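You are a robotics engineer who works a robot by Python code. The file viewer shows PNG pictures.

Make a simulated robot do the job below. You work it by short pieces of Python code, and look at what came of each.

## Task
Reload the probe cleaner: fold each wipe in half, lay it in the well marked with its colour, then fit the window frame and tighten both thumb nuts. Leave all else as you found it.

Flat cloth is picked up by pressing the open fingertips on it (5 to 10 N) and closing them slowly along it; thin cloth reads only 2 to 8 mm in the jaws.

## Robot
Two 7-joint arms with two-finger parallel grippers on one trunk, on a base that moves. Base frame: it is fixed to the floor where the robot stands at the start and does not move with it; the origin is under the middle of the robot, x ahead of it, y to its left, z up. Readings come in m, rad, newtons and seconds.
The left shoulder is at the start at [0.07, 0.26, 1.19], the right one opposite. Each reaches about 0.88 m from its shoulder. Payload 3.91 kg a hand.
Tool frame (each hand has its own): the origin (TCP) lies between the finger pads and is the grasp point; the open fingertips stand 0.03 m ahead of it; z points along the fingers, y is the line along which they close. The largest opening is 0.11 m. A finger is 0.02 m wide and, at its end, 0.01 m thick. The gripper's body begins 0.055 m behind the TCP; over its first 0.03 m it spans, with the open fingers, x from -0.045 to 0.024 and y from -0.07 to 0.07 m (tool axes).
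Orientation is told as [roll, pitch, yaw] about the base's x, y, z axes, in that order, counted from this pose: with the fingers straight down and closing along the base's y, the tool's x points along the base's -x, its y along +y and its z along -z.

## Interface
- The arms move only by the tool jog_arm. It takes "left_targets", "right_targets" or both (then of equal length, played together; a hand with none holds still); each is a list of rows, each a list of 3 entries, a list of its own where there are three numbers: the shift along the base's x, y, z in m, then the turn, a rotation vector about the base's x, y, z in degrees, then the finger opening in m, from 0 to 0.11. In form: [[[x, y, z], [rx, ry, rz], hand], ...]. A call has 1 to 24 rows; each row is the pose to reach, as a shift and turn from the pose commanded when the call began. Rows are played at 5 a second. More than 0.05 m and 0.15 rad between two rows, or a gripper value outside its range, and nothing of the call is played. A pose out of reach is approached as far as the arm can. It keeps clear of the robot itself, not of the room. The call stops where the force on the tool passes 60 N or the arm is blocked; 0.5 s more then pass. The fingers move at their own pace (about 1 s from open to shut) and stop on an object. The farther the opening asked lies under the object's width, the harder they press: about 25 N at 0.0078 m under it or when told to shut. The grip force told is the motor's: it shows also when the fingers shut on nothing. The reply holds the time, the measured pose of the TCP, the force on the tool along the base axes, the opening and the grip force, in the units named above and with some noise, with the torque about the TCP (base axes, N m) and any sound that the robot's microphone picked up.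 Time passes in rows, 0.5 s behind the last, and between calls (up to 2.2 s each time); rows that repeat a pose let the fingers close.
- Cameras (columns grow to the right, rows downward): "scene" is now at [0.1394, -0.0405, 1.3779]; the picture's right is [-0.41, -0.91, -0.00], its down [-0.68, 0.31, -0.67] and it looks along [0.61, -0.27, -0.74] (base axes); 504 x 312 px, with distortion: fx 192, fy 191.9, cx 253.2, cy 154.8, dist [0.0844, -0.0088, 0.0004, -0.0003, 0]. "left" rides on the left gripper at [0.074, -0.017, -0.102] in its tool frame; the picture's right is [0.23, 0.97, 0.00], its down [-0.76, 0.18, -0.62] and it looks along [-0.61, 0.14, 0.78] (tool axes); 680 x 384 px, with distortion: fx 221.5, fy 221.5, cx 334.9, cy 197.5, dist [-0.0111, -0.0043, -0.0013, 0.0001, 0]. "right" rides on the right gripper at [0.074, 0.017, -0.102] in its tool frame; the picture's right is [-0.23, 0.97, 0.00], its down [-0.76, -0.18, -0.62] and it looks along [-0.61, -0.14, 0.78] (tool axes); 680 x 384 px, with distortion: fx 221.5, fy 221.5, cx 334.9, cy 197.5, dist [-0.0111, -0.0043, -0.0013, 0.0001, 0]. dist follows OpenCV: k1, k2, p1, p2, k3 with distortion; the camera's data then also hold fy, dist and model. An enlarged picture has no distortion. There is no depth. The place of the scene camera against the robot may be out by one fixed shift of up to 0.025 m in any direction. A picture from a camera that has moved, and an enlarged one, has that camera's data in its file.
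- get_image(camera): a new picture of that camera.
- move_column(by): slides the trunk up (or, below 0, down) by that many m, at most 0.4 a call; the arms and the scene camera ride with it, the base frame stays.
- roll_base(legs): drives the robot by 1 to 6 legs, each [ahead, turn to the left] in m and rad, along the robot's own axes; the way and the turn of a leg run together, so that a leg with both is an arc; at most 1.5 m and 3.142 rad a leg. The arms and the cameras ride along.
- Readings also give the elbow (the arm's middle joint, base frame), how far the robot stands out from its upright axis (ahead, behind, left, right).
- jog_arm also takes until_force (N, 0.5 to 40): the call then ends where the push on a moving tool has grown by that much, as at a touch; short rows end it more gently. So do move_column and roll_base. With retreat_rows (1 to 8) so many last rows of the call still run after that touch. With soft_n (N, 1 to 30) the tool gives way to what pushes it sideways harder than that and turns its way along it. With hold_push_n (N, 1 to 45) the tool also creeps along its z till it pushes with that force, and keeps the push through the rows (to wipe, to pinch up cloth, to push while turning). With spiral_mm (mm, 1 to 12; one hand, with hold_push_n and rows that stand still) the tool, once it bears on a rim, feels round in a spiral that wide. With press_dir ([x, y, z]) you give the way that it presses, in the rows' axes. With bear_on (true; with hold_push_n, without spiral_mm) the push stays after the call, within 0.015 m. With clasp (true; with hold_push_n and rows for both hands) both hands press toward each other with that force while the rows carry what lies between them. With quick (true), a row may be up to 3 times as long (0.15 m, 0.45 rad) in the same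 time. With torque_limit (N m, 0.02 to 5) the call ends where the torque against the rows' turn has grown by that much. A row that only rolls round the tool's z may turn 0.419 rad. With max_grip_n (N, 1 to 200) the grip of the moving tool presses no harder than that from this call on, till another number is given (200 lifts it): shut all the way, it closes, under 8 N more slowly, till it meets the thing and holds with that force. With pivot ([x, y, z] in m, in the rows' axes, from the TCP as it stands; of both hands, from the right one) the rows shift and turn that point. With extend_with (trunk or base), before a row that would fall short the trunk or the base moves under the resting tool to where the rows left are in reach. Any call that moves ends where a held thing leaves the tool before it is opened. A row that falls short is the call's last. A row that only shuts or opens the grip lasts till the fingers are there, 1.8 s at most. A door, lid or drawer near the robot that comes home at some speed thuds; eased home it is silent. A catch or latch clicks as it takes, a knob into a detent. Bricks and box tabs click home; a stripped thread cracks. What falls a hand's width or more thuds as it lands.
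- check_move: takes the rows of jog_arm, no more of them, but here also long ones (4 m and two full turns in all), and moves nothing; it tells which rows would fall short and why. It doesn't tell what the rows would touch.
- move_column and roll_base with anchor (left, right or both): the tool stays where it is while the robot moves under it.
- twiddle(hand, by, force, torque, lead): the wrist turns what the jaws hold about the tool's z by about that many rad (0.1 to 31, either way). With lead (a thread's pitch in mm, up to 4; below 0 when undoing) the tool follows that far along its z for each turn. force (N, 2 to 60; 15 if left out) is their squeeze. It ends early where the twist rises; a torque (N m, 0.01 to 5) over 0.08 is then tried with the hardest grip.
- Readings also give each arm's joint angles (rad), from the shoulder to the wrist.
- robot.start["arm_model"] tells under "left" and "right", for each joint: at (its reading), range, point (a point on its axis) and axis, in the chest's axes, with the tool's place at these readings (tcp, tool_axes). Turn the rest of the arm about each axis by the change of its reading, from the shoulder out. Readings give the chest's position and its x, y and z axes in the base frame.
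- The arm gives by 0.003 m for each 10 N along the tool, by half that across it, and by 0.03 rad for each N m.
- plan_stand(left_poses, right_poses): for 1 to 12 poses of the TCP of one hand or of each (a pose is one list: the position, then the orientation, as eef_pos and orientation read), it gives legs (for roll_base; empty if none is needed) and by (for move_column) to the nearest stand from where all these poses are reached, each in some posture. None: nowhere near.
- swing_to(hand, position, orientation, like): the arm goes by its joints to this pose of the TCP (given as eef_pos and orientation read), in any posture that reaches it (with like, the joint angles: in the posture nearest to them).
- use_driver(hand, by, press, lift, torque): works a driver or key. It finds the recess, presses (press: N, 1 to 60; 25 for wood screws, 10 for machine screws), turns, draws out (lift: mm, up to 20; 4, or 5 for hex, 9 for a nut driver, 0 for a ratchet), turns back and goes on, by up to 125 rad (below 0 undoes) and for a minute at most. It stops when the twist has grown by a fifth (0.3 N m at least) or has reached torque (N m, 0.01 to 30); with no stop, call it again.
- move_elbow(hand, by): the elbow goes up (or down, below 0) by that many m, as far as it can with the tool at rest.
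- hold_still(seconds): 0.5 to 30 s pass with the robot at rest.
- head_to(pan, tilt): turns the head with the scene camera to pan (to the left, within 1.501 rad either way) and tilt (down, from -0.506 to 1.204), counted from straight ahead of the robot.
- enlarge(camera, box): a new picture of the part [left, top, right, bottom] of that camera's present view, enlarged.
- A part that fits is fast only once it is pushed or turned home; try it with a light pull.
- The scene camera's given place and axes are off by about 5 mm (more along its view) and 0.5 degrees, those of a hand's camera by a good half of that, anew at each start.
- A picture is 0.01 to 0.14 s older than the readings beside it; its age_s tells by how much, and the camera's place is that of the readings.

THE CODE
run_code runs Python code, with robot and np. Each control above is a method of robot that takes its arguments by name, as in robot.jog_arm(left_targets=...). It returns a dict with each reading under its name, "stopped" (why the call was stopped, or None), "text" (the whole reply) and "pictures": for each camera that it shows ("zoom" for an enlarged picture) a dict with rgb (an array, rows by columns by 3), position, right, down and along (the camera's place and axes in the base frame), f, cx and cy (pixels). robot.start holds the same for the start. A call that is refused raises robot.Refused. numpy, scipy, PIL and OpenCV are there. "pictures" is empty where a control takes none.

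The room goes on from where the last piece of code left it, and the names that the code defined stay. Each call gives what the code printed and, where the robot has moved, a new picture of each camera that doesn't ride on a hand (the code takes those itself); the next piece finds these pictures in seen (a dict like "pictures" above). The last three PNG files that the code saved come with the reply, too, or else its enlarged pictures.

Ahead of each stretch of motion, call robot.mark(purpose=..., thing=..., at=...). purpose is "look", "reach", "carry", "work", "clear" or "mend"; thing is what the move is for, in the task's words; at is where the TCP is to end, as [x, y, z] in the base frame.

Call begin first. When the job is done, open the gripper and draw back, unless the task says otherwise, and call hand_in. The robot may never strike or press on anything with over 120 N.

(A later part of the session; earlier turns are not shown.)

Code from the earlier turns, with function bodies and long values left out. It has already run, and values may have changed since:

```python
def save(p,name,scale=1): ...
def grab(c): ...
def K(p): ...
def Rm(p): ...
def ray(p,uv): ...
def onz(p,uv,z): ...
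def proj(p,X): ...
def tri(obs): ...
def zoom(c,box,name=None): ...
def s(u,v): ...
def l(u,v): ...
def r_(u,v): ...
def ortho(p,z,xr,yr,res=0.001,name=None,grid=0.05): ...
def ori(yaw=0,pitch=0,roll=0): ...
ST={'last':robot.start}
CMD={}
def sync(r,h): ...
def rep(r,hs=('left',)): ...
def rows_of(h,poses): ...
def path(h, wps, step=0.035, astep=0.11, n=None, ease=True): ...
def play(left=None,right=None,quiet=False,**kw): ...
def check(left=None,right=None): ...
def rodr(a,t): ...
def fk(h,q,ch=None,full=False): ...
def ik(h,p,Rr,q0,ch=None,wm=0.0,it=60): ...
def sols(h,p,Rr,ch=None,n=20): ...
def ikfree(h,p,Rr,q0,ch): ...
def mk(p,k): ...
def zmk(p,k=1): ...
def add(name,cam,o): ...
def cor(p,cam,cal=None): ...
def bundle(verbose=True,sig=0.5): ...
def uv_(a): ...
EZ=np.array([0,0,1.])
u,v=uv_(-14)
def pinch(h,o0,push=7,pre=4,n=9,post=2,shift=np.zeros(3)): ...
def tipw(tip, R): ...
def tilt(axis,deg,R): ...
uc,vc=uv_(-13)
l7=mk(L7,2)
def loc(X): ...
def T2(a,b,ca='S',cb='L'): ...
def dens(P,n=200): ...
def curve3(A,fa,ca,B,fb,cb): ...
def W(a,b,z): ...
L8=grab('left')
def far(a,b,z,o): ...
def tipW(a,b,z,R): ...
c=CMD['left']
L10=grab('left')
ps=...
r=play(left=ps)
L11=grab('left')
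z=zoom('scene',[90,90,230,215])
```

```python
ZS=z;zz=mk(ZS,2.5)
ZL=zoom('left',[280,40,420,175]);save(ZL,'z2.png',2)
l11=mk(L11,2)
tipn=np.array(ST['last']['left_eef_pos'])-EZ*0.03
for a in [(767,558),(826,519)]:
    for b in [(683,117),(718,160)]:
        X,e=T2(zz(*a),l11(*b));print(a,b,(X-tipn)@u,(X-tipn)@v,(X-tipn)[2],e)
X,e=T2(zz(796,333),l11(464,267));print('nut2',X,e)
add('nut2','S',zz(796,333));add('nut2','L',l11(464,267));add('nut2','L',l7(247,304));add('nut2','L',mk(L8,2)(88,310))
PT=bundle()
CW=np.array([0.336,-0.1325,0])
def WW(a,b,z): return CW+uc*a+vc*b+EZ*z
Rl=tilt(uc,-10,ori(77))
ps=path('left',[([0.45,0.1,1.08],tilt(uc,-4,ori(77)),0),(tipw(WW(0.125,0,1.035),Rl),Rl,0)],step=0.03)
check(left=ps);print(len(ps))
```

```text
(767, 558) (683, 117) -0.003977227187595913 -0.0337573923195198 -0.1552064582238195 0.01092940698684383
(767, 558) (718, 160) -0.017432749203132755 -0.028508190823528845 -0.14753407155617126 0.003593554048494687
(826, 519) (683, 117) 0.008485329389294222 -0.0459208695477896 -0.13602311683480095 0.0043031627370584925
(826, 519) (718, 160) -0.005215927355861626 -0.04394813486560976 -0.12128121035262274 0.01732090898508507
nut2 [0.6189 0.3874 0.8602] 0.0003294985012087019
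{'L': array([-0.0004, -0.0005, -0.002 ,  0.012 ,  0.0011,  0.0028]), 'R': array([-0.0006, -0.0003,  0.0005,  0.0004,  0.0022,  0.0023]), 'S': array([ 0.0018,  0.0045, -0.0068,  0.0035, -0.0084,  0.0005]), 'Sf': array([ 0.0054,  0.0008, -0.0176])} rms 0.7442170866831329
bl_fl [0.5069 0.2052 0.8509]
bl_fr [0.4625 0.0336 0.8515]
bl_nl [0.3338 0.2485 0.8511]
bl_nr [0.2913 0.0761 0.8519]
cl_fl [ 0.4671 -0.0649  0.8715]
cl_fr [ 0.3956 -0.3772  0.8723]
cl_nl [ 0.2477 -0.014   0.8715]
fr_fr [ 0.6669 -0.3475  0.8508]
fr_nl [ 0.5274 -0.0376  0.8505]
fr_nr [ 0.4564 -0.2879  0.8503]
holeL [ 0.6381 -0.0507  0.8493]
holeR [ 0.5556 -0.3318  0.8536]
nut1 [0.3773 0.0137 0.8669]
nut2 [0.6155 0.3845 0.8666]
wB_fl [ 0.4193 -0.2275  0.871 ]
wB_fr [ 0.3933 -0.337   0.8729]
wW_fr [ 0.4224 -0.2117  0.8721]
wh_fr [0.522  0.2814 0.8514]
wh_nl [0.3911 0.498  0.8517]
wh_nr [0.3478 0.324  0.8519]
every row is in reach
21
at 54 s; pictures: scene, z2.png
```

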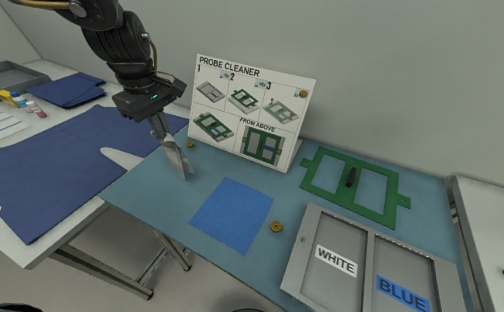

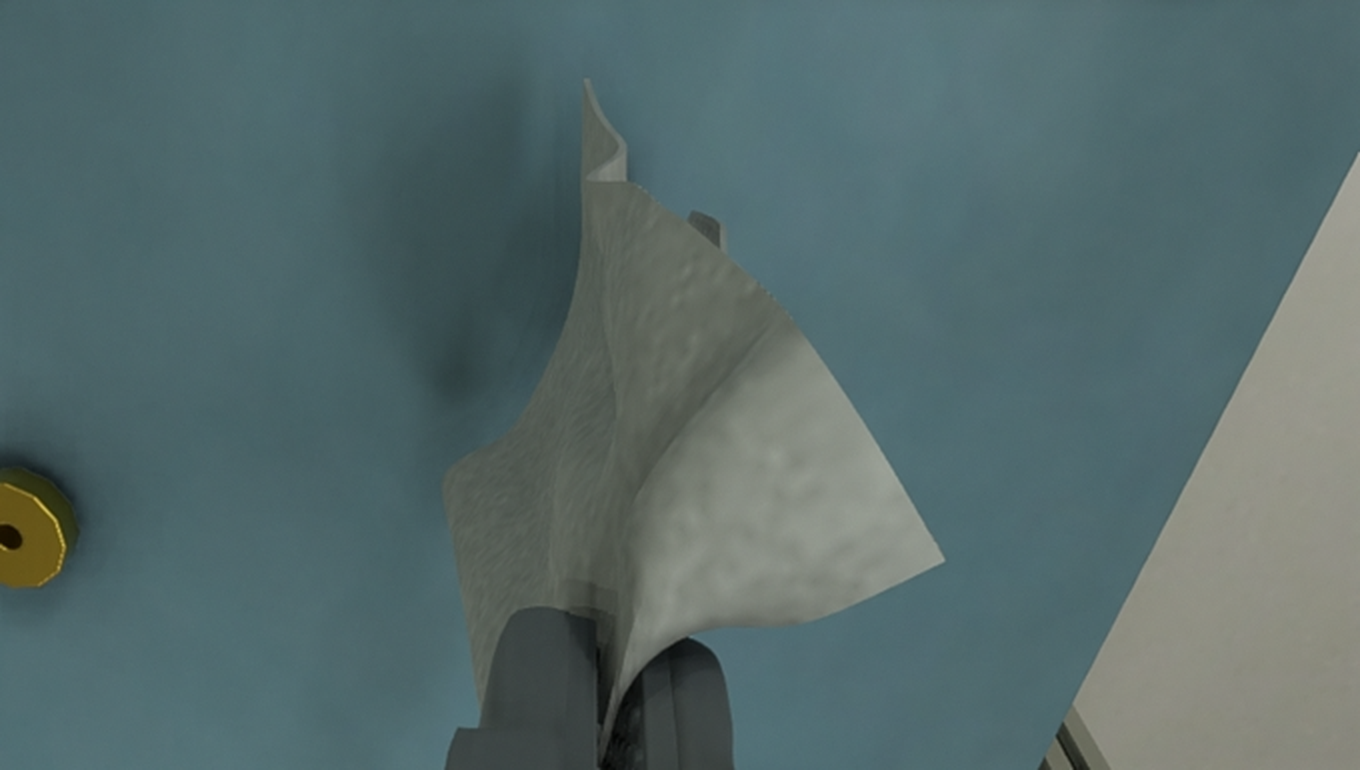

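```python
robot.mark(purpose='look',thing='wells of the probe cleaner',at=list(CMD['left']['p']))
r=robot.head_to(pan=-0.3,tilt=0.98)
S2=grab('scene');save(S2,'scene.png',2.5)
def boxof(p,X,m=8):
    uv=proj(p,X);return [float(max(0,uv[:,0].min()-m)),float(max(0,uv[:,1].min()-m)),float(min(p['rgb'].shape[1],uv[:,0].max()+m)),float(min(p['rgb'].shape[0],uv[:,1].max()+m))]
def zoomon(c,X,m=8,name=None,k=2):
    p=cor(grab(c),c[0].upper());b=[int(round(x)) for x in boxof(p,X,m)]
    z=zoom(c,b)
    if name: save(z,name,k)
    return z
ZC=zoomon('scene',[PT['cl_fl'],PT['cl_fr'],PT['cl_nl'],[0.176,-0.326,0.872]],name='z1.png',k=2.5)
ortho(cor(ZC,'S'),0.8715,(0.15,0.5),(-0.42,0.03),0.0004,'o1.png');
```

```text
at 56 s; pictures: scene, scene.png, z1.png, o1.png
```

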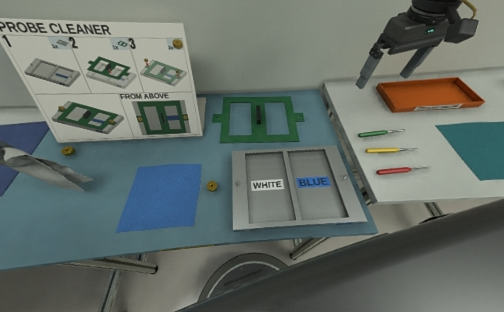

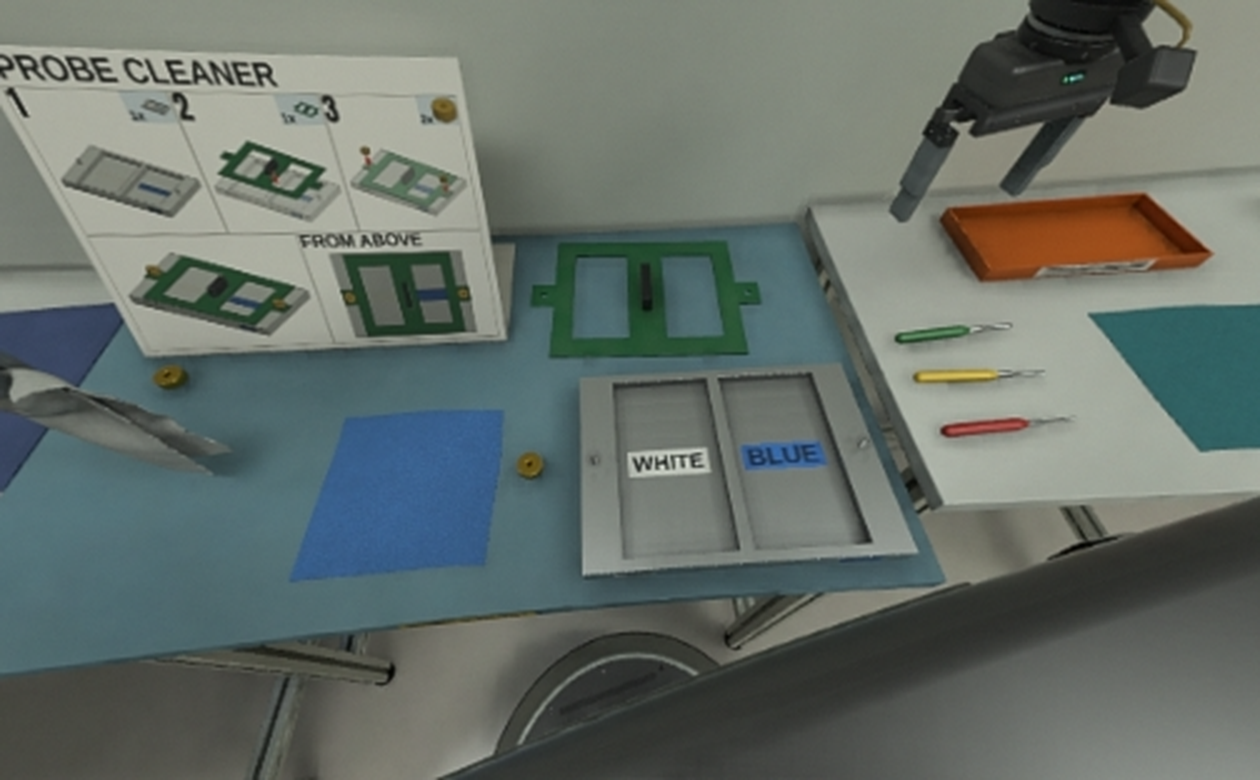

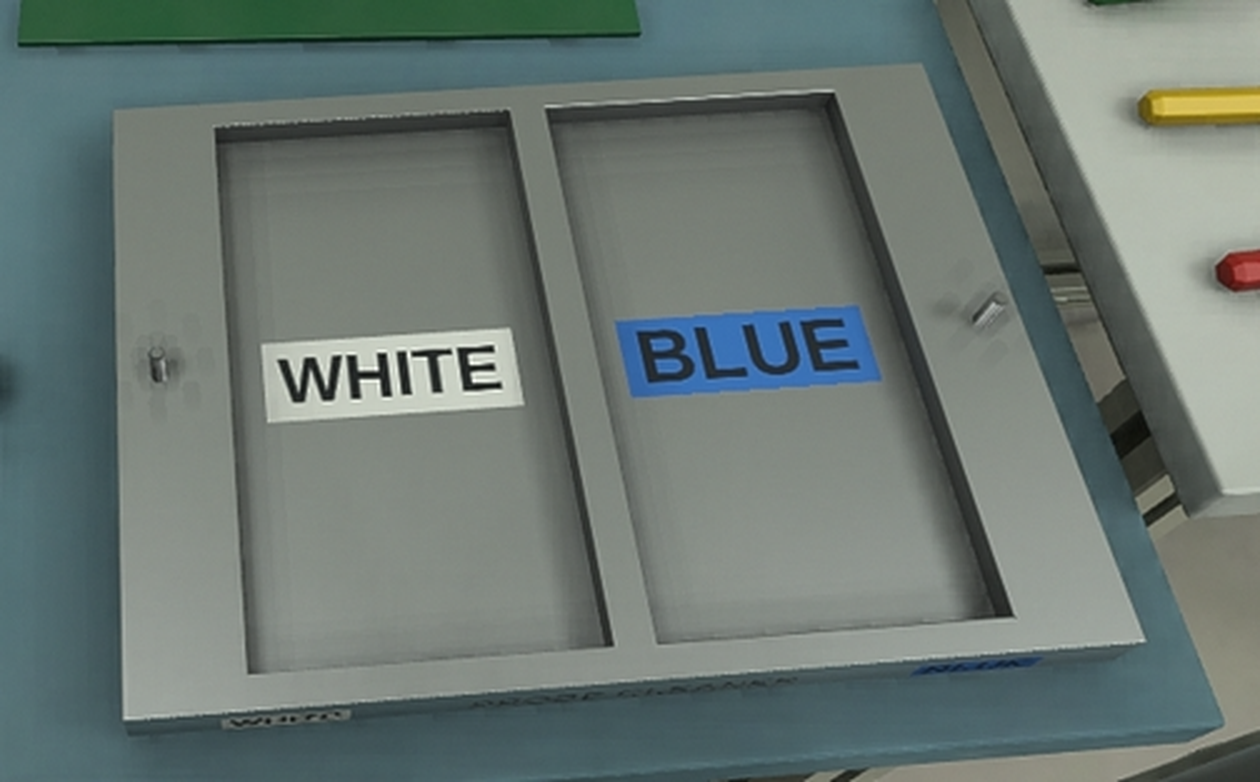

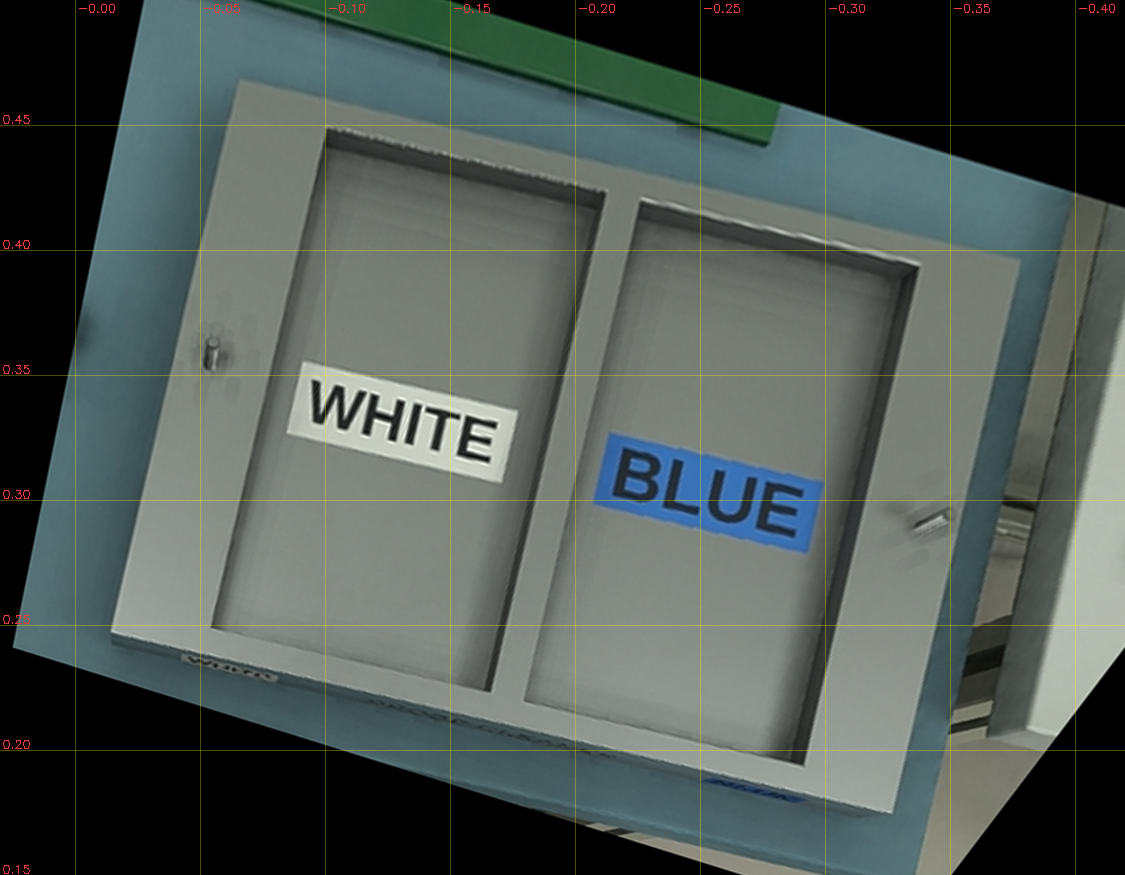

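```python
ZF=zoomon('scene',[PT['fr_nl'],PT['fr_nr'],PT['fr_fr'],PT['holeL']+[0,0.03,0],PT['holeR']-[0,0.03,0],[0.74,-0.1,0.85]],m=3)
ZB=zoomon('scene',[PT['bl_nl'],PT['bl_nr'],PT['bl_fr'],PT['bl_fl'],PT['nut1']],m=8)
zc=mk(ZC,2.5)
for n,a in dict(cl_fl=(113,111),cl_fr=(922,65),cl_nl=(123,721),wW_fr=(511,111),wB_fl=(545,107),wB_fr=(836,93)).items(): add(n,'S',zc(*a))
CW=np.array([0.336,-0.133,0]);CB=np.array([0.307,-0.259,0])
Rl=tilt(uc,-8,ori(77))
ps=path('left',[([0.45,0.1,1.078],tilt(uc,-3,ori(77)),0),(tipw(WW(0.125,0.003,1.035),Rl),Rl,0)],step=0.028)
r=check(left=ps+[(tipw(WW(-0.05,0,0.87),Rl),Rl,0)])
if 'every row' in r['text']:
    robot.mark(purpose='carry',thing='white wipe',at=list(ps[-1][0]))
    r=play(left=ps)
    L12=grab('left');save(L12,'left.png',2)
    z=zoom('scene',[180,90,380,240]);save(z,'z1.png',2.5)
    save(grab('right'),'right.png',2)
```

```text
every row is in reach
t 60.6 stopped: None
left p [0.4611, -0.1539, 1.0627] rpy [-0.1  8.3 76.8] F [-0.5, 0.3, 0.1] M [0.03, -0.01, -0.04] open 0.0032 grip 24.9 q [2.101, -0.311, -1.866, 1.333, -1.059, 0.604, -1.602]
left joints allow a turn about the tool's z of: [0.873, -4.712]
at 62 s; pictures: scene, left.png, z1.png, right.png
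```

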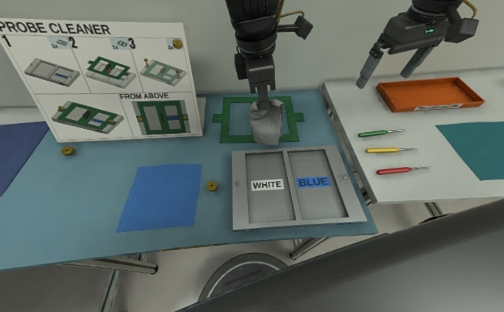

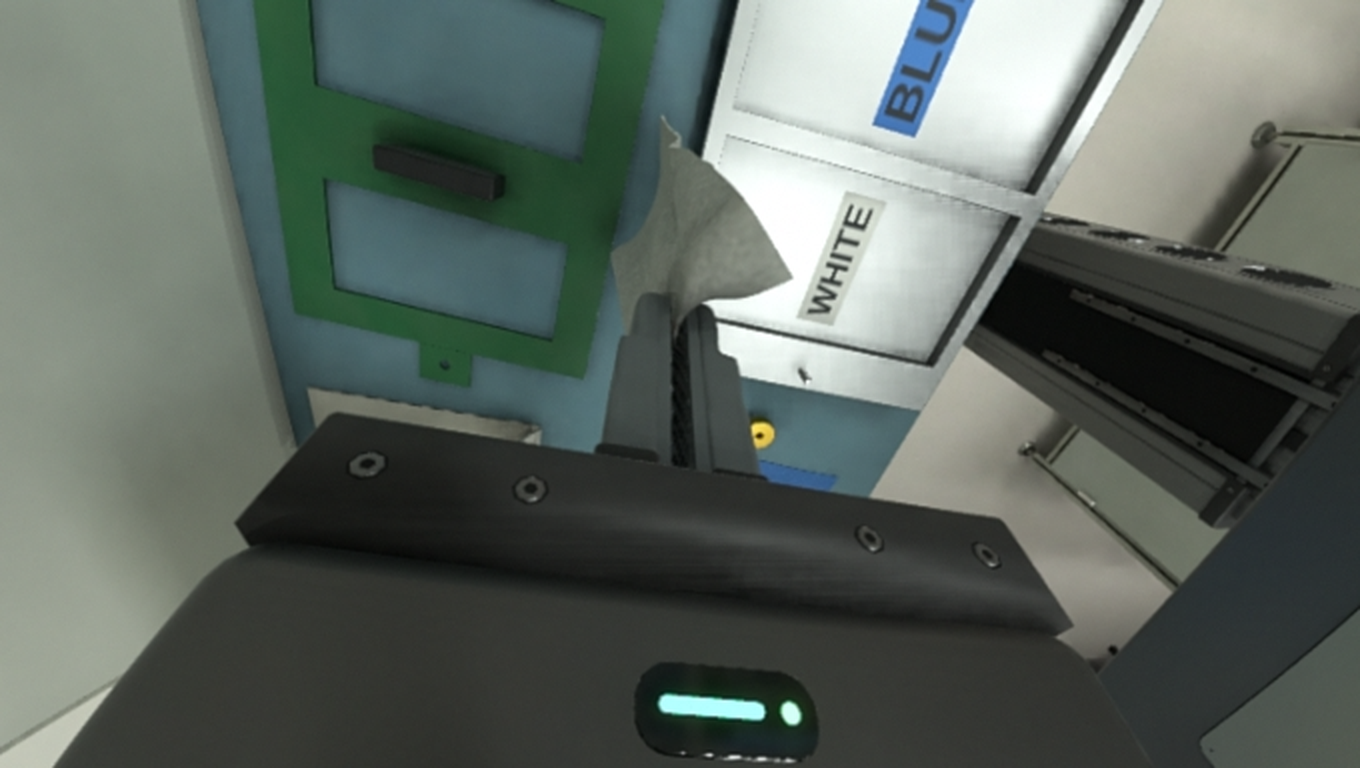

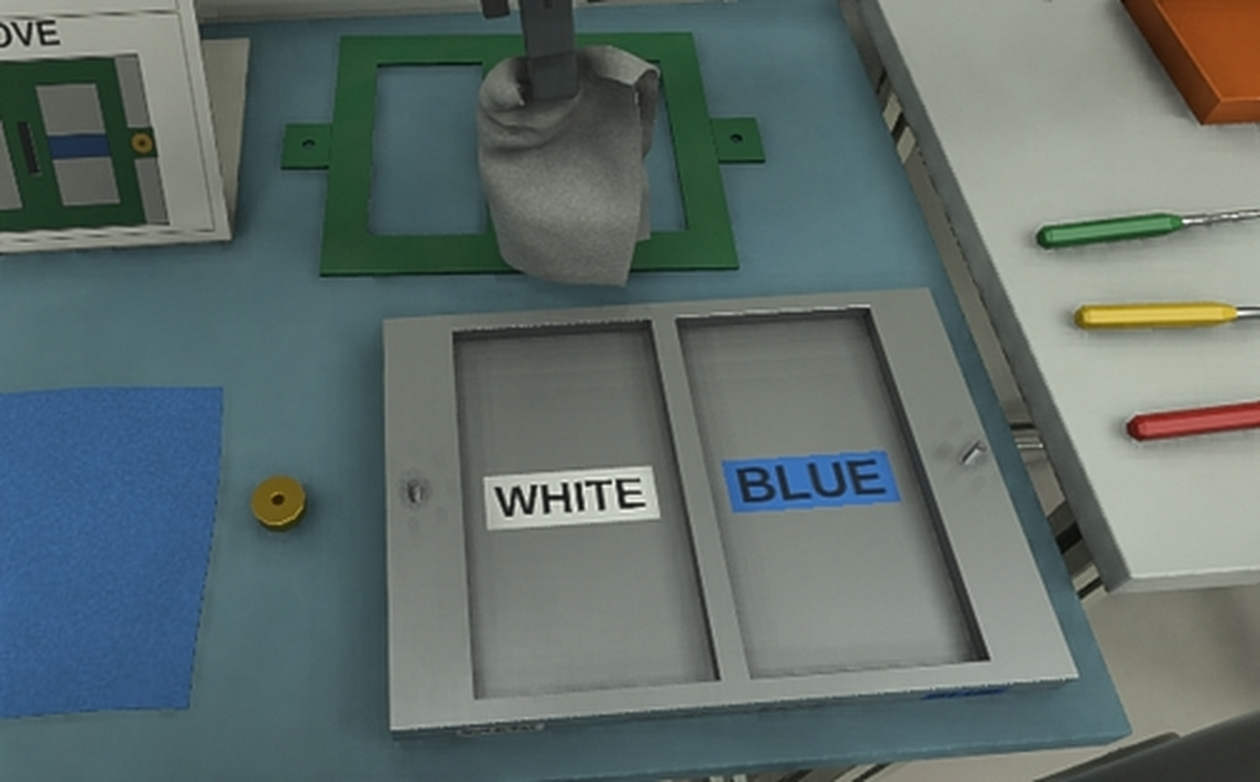

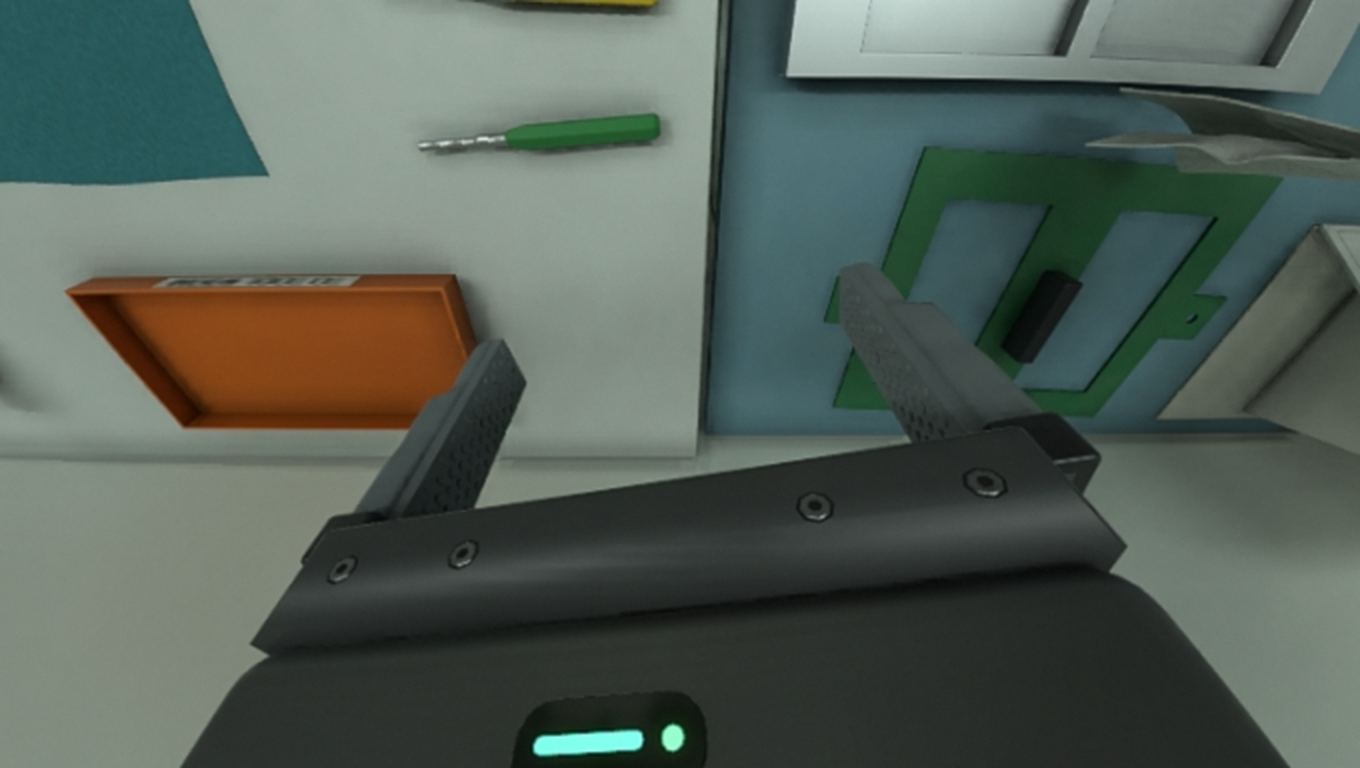

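```python
Z12=z;zz=mk(Z12,2.5);l12=mk(L12,2);R12=grab('right');r12=mk(R12,2)
for n,a in dict(holeL=(445,366),fr_nl=(584,378),wB_fl=(733,108),cl_nl=(919,410),nut1=(759,435)).items(): add(n,'L',l12(*a))
add('holeL','S',zz(308,144));add('holeR','S',zz(736,138));add('fr_nl','S',zz(320,274));add('fr_nr','S',zz(739,266));add('fr_fr','S',zz(692,33));add('nut1','S',zz(277,499))
add('wW_nr','S',zc(614,646));add('wW_nr','L',l12(1020,217));add('wW_nl','S',zc(248,674));add('wW_nl','L',l12(935,366));add('wB_nl','S',zc(657,643));add('wB_nl','L',l12(1032,194))
PT=bundle()
def locW(X,C=CW): X=np.atleast_2d(X)-C;return np.c_[X@uc,X@vc,X[:,2]]
for n,a,b in [('bot',zz(626,287),r12(1120,90)),('top',zz(650,238),r12(1086,144))]:
    X,e=T2(a,b,'S','R');print(n,locW(X),e)
X,e=T2(zz(650,238),l12(663,116));print(locW(X),e)
print('tip',locW(np.array(r['left_eef_pos'])-Rl.apply([0,0,0.03])))
for n in ['wW_fr','wW_nr','wW_nl']: print(n,locW(PT[n]))
```

```text
{'L': array([ 0.0007, -0.0002,  0.0001,  0.0121, -0.0001,  0.0045]), 'R': array([ 0.0022, -0.0001,  0.0008,  0.0006, -0.0026,  0.004 ]), 'S': array([ 0.0012,  0.0054, -0.0069,  0.003 , -0.007 ,  0.0027]), 'Sf': array([ 0.008 ,  0.0017, -0.0202])} rms 0.7575944142244556
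bl_fl [0.5061 0.2059 0.8512]
bl_fr [0.4626 0.0354 0.8515]
bl_nl [0.3343 0.2487 0.851 ]
bl_nr [0.2923 0.0773 0.8516]
cl_fl [ 0.4664 -0.0622  0.8733]
cl_fr [ 0.3968 -0.3735  0.8717]
cl_nl [ 0.2489 -0.0123  0.8722]
fr_fr [ 0.667  -0.343   0.8516]
fr_nl [ 0.5261 -0.0349  0.8526]
fr_nr [ 0.4571 -0.2842  0.8509]
holeL [ 0.6365 -0.0477  0.852 ]
holeR [ 0.5554 -0.3271  0.8546]
nut1 [0.378  0.0154 0.8668]
nut2 [0.6143 0.3864 0.8652]
wB_fl [ 0.4193 -0.2223  0.8733]
wB_fr [ 0.3941 -0.3328  0.8735]
wB_nl [ 0.2222 -0.1771  0.8708]
wW_fr [ 0.4231 -0.2087  0.8723]
wW_nl [ 0.2495 -0.0534  0.8735]
wW_nr [ 0.2252 -0.1633  0.8718]
wh_fr [0.5211 0.2815 0.851 ]
wh_nl [0.3903 0.4965 0.8519]
wh_nr [0.3478 0.3236 0.8522]
bot [[ 0.1158 -0.0401  0.8863]] 0.00011469846205950426
top [[ 0.1402 -0.0558  0.8995]] 0.0005106087626583702
[[ 0.1399 -0.0549  0.8995]] 0.001073229086739025
tip [[0.1266 0.0036 1.033 ]]
wW_fr [[ 0.1019 -0.0541  0.8723]]
wW_nr [[-0.1012 -0.0544  0.8718]]
wW_nl [[-0.1022  0.0581  0.8735]]
at 62 s; pictures: none, as the robot has not moved
```

```python
wp=[(tipw(WW(a,b,zt),Rl),Rl,0) for a,b,zt in [(0.122,0.010,1.014),(0.10,0.011,0.996),(0.06,0.010,0.962),(0.02,0.009,0.925),(-0.02,0.007,0.892)]]
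robot.mark(purpose='carry',thing='white wipe',at=list(wp[-1][0]))
r=play(left=path('left',wp,step=0.014))
L13=grab('left');save(L13,'left.png',2)
z=zoom('scene',[200,130,340,240]);save(z,'z1.png',2.5)
save(zoom('right',[460,0,680,120]),'right.png',2)
print('tip',locW(np.array(r['left_eef_pos'])-Rl.apply([0,0,0.03])))
```

```text
t 66.2 stopped: None
left p [0.3188, -0.1162, 0.922] rpy [ 0.3  8.1 77.5] F [0.7, 0.5, -0.3] M [0.0, 0.01, -0.01] open 0.0032 grip 24.7 q [1.859, -0.302, -1.868, 1.908, -0.988, 0.082, -1.148]
left joints allow a turn about the tool's z of: [1.92, -4.189]
tip [[-0.0205  0.0083  0.8923]]
at 66 s; pictures: scene, left.png, z1.png, right.png
```

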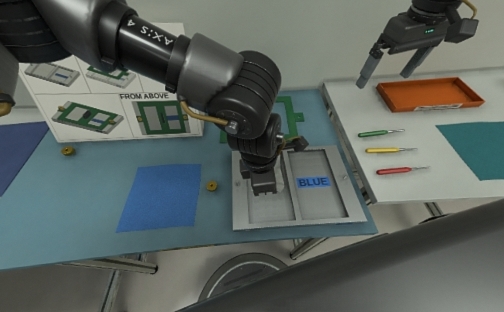

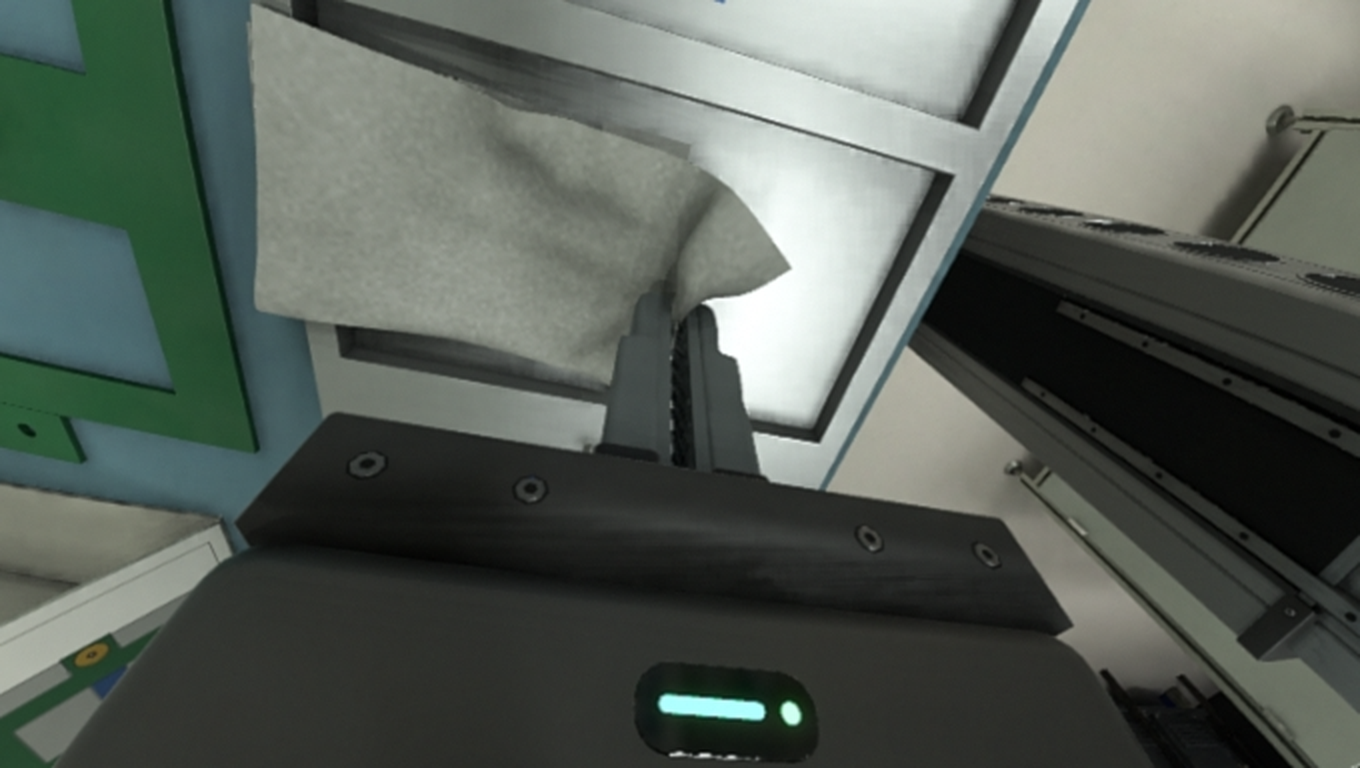

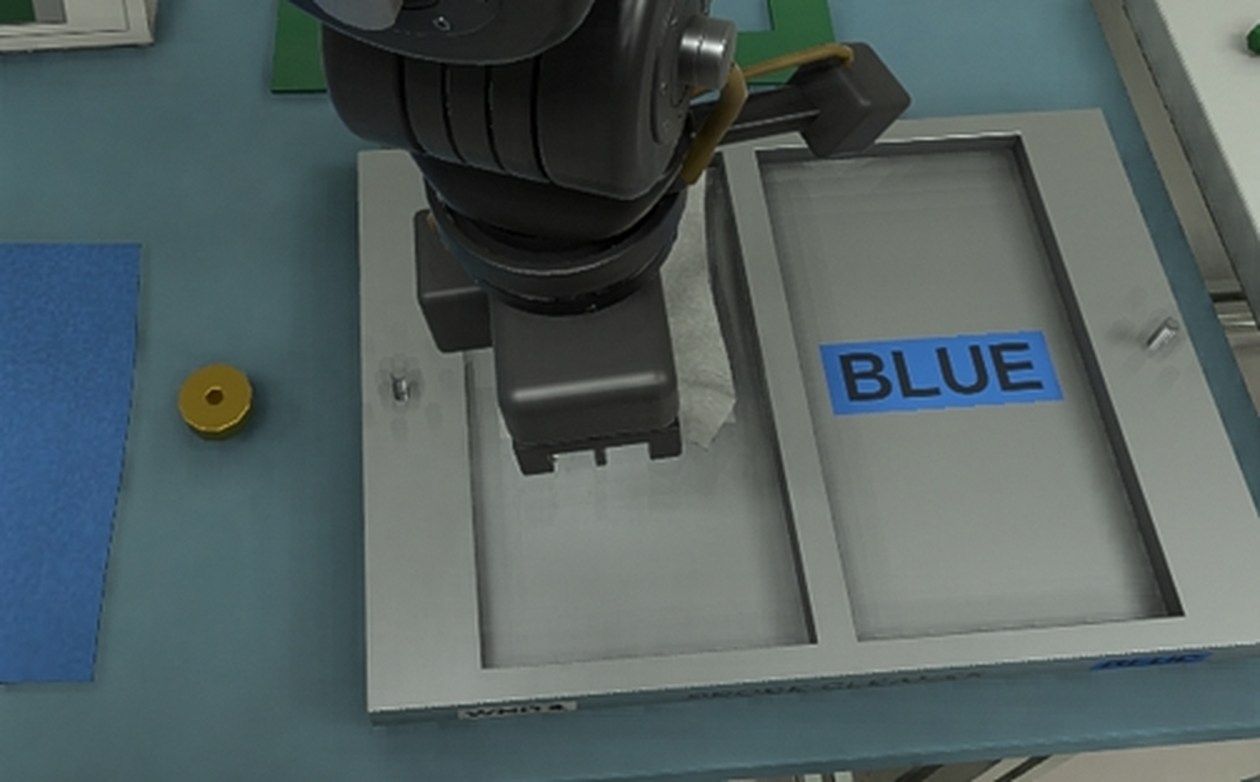

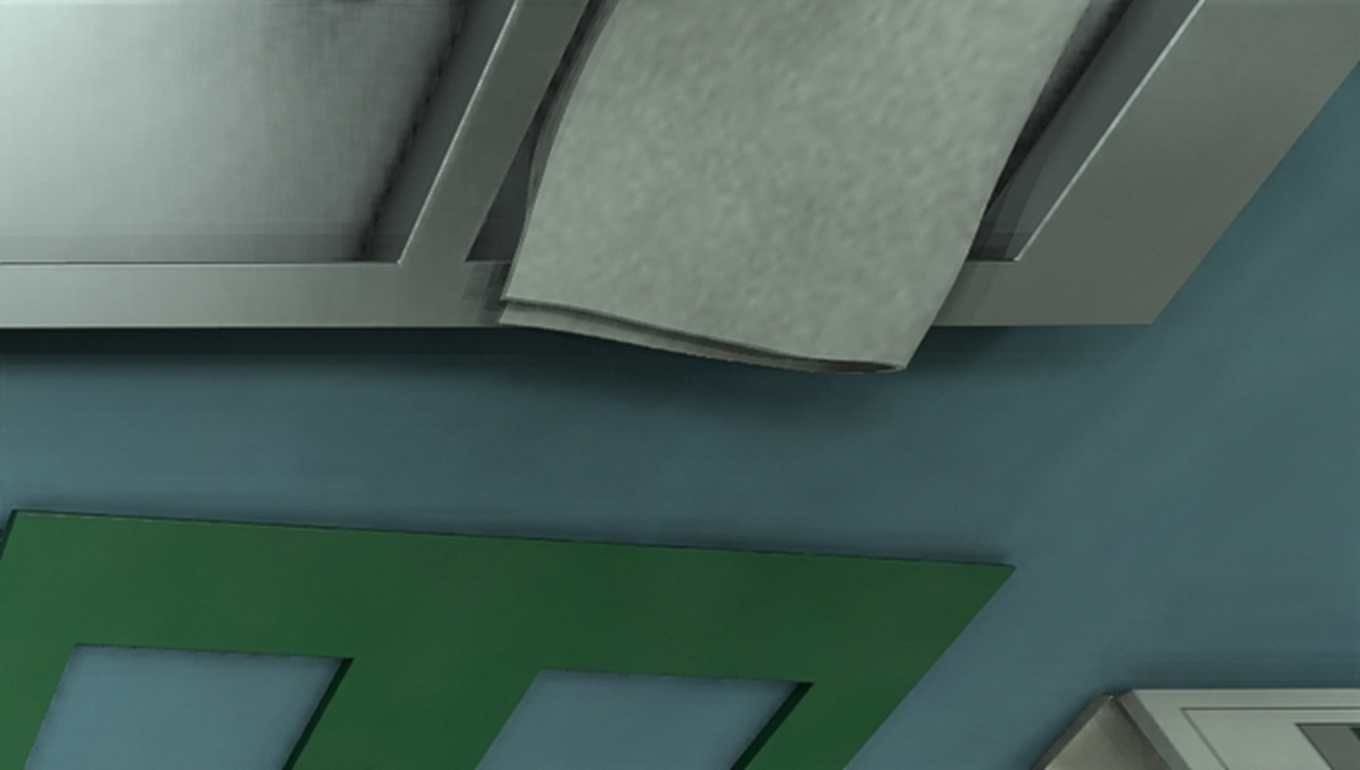

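```python
wp=[(tipw(WW(a,b,zt),Rl),Rl,0) for a,b,zt in [(-0.036,0.006,0.879),(-0.051,0.005,0.870)]]
robot.mark(purpose='carry',thing='white wipe',at=list(wp[-1][0]))
r=play(left=path('left',wp,step=0.009))
L13=grab('left');save(L13,'left.png',2)
z=zoom('scene',[200,130,340,240]);save(z,'z1.png',2.5)
save(zoom('right',[460,0,680,120]),'right.png',2)
print('tip',locW(np.array(r['left_eef_pos'])-Rl.apply([0,0,0.03])))
```

```text
t 67.8 stopped: None
left p [0.2895, -0.112, 0.899] rpy [ 0.3  8.1 77.5] F [-0.5, 0.4, 0.2] M [0.02, -0.02, -0.04] open 0.0032 grip 25.2 q [1.812, -0.34, -1.892, 1.974, -0.99, -0.009, -1.07]
left joints allow a turn about the tool's z of: [1.92, -4.014]
tip [[-0.05    0.0058  0.8693]]
at 68 s; pictures: scene, left.png, z1.png, right.png
```

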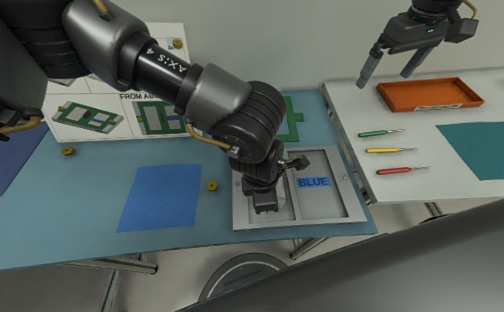

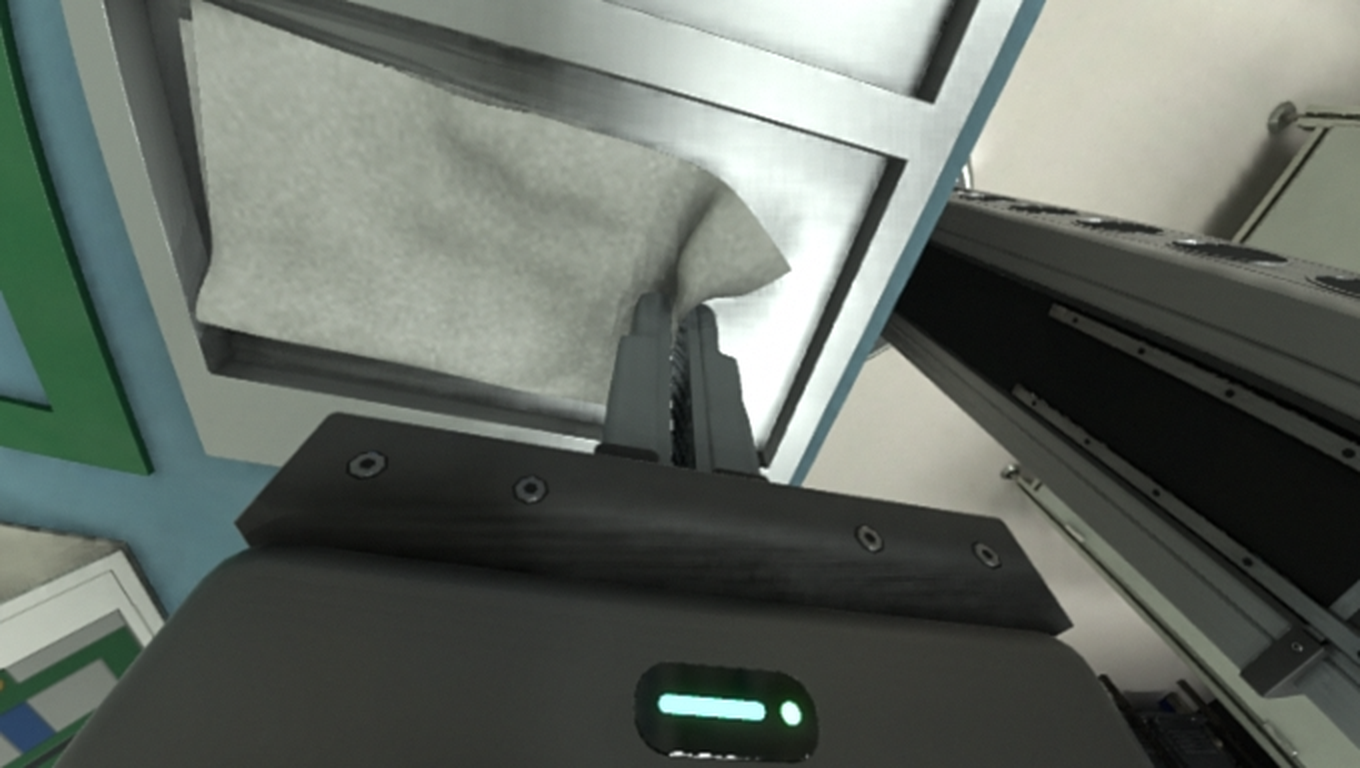

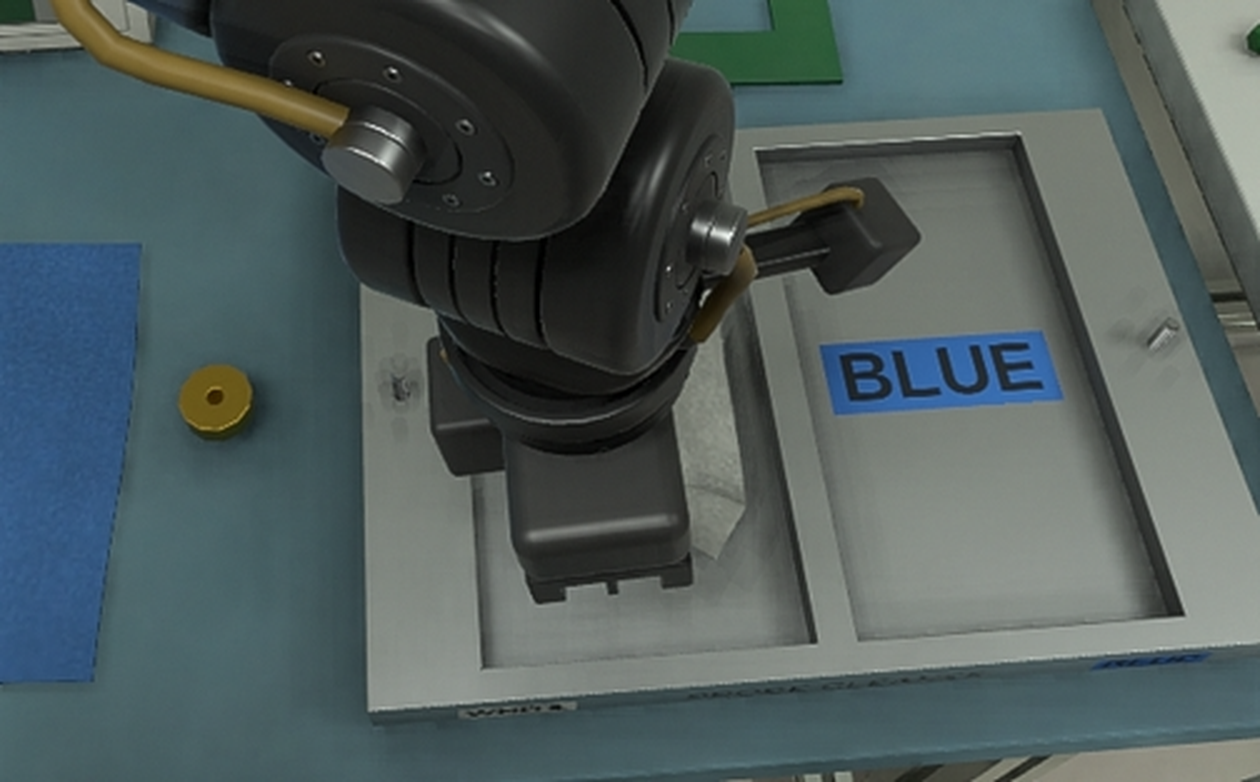

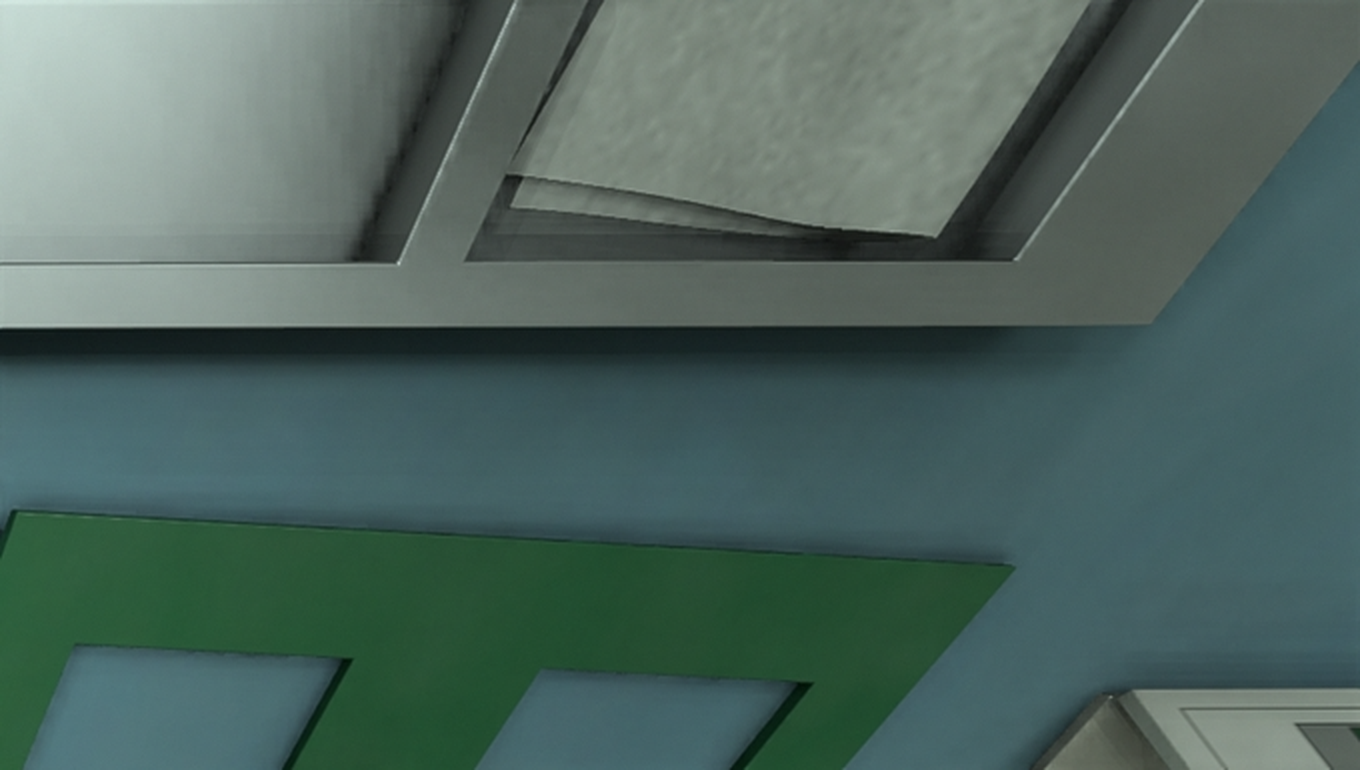

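```python
ps=[(tipw(WW(a,0.005,zt),Rl),Rl,o) for a,zt,o in [(-0.055,0.870,0.010),(-0.060,0.870,0.019),(-0.065,0.871,0.028),(-0.067,0.875,0.032),(-0.068,0.885,0.036),(-0.068,0.90,0.04),(-0.066,0.917,0.04),(-0.062,0.932,0.04),(-0.058,0.94,0.04)]]
robot.mark(purpose='clear',thing='white wipe',at=list(ps[-1][0]))
r=play(left=ps)
L14=grab('left');save(L14,'left.png',2)
z=zoom('scene',[200,130,340,240]);save(z,'z1.png',2.5)
```

```text
t 69.9 stopped: None
left p [0.2843, -0.1108, 0.9677] rpy [ 0.2  8.1 77.5] F [-0.3, -0.4, 0.1] M [0.02, 0.01, -0.04] open 0.0403 grip 0.0 q [1.946, -0.298, -1.731, 2.037, -1.044, 0.124, -0.995]
left joints allow a turn about the tool's z of: [1.92, -4.014]
at 70 s; pictures: scene, left.png, z1.png
```

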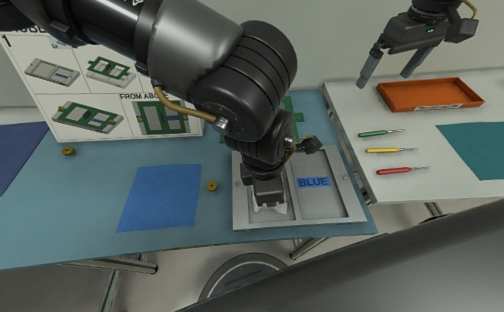

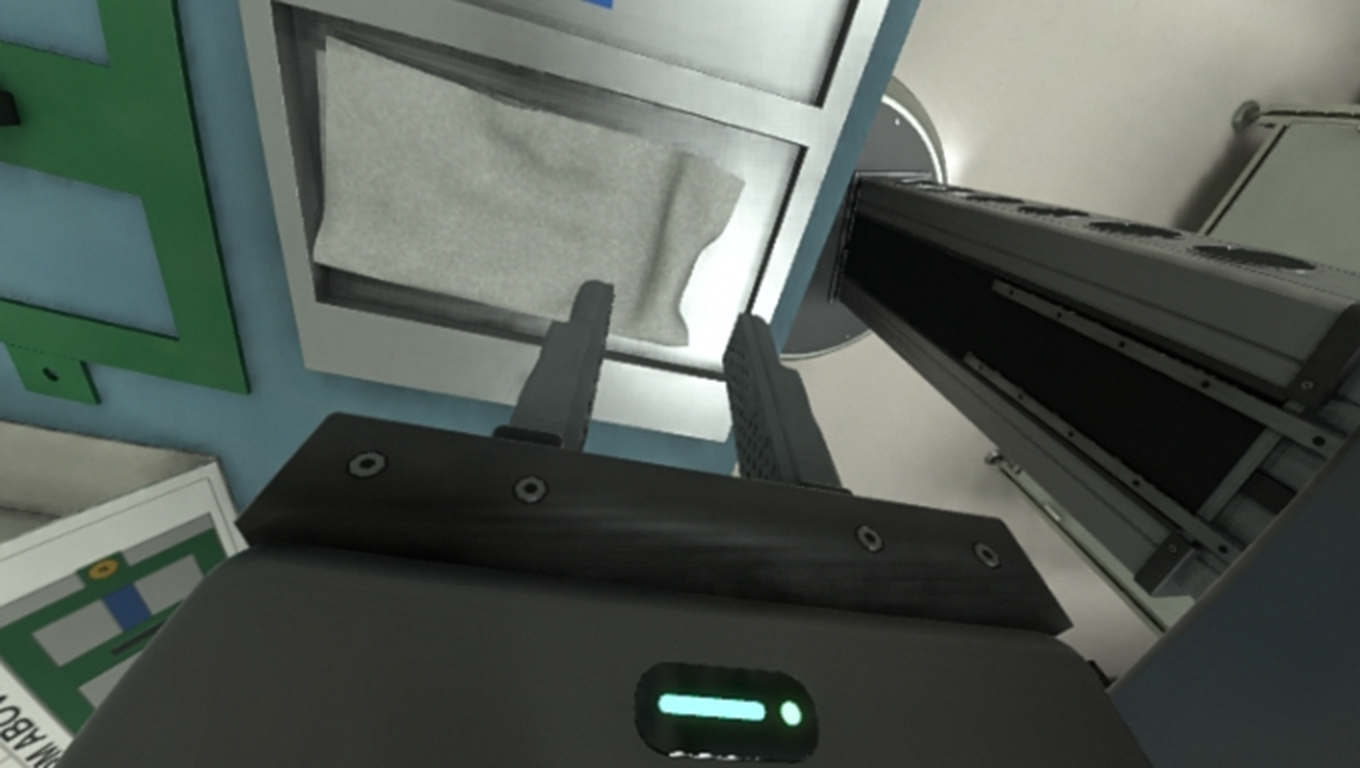

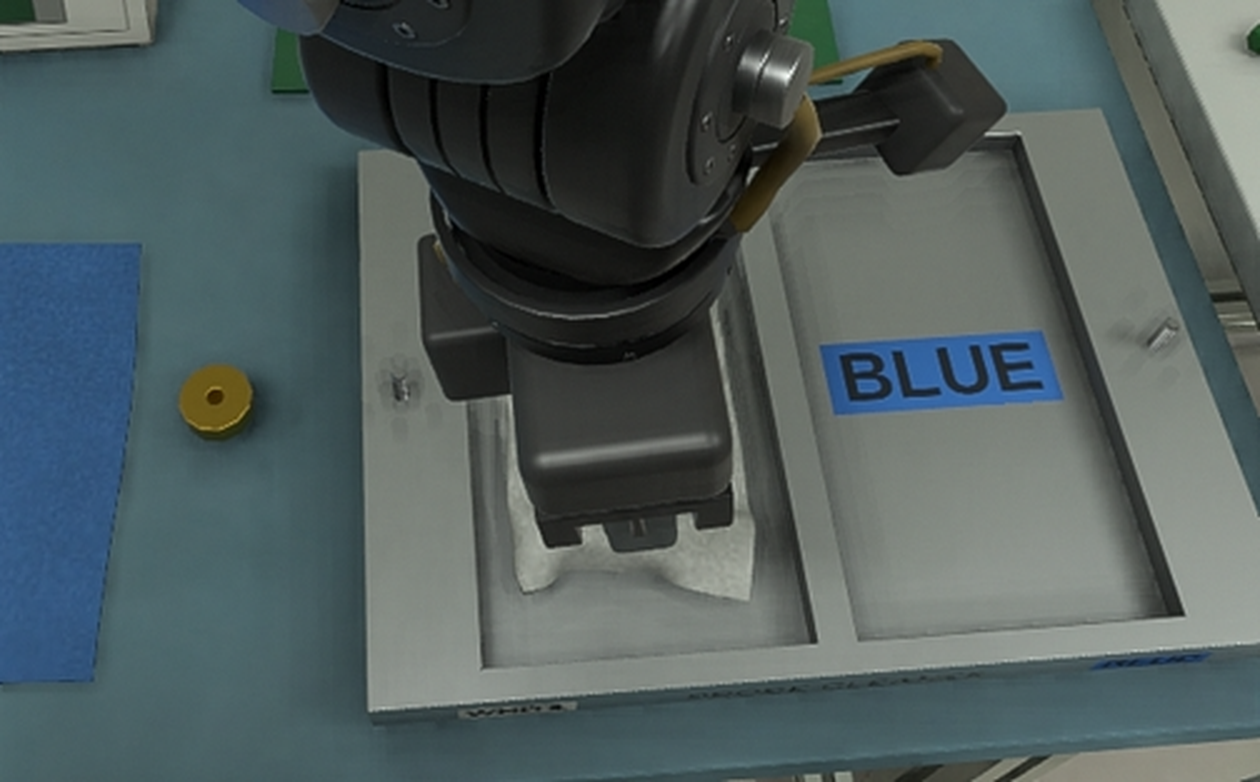

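```python
ZL=zoom('left',[290,55,420,195]);save(ZL,'z2.png',2)
z=zoom('scene',[243,192,298,226]);save(z,'z1.png',2.5)
```

```text
at 70 s; pictures: z2.png, z1.png
```

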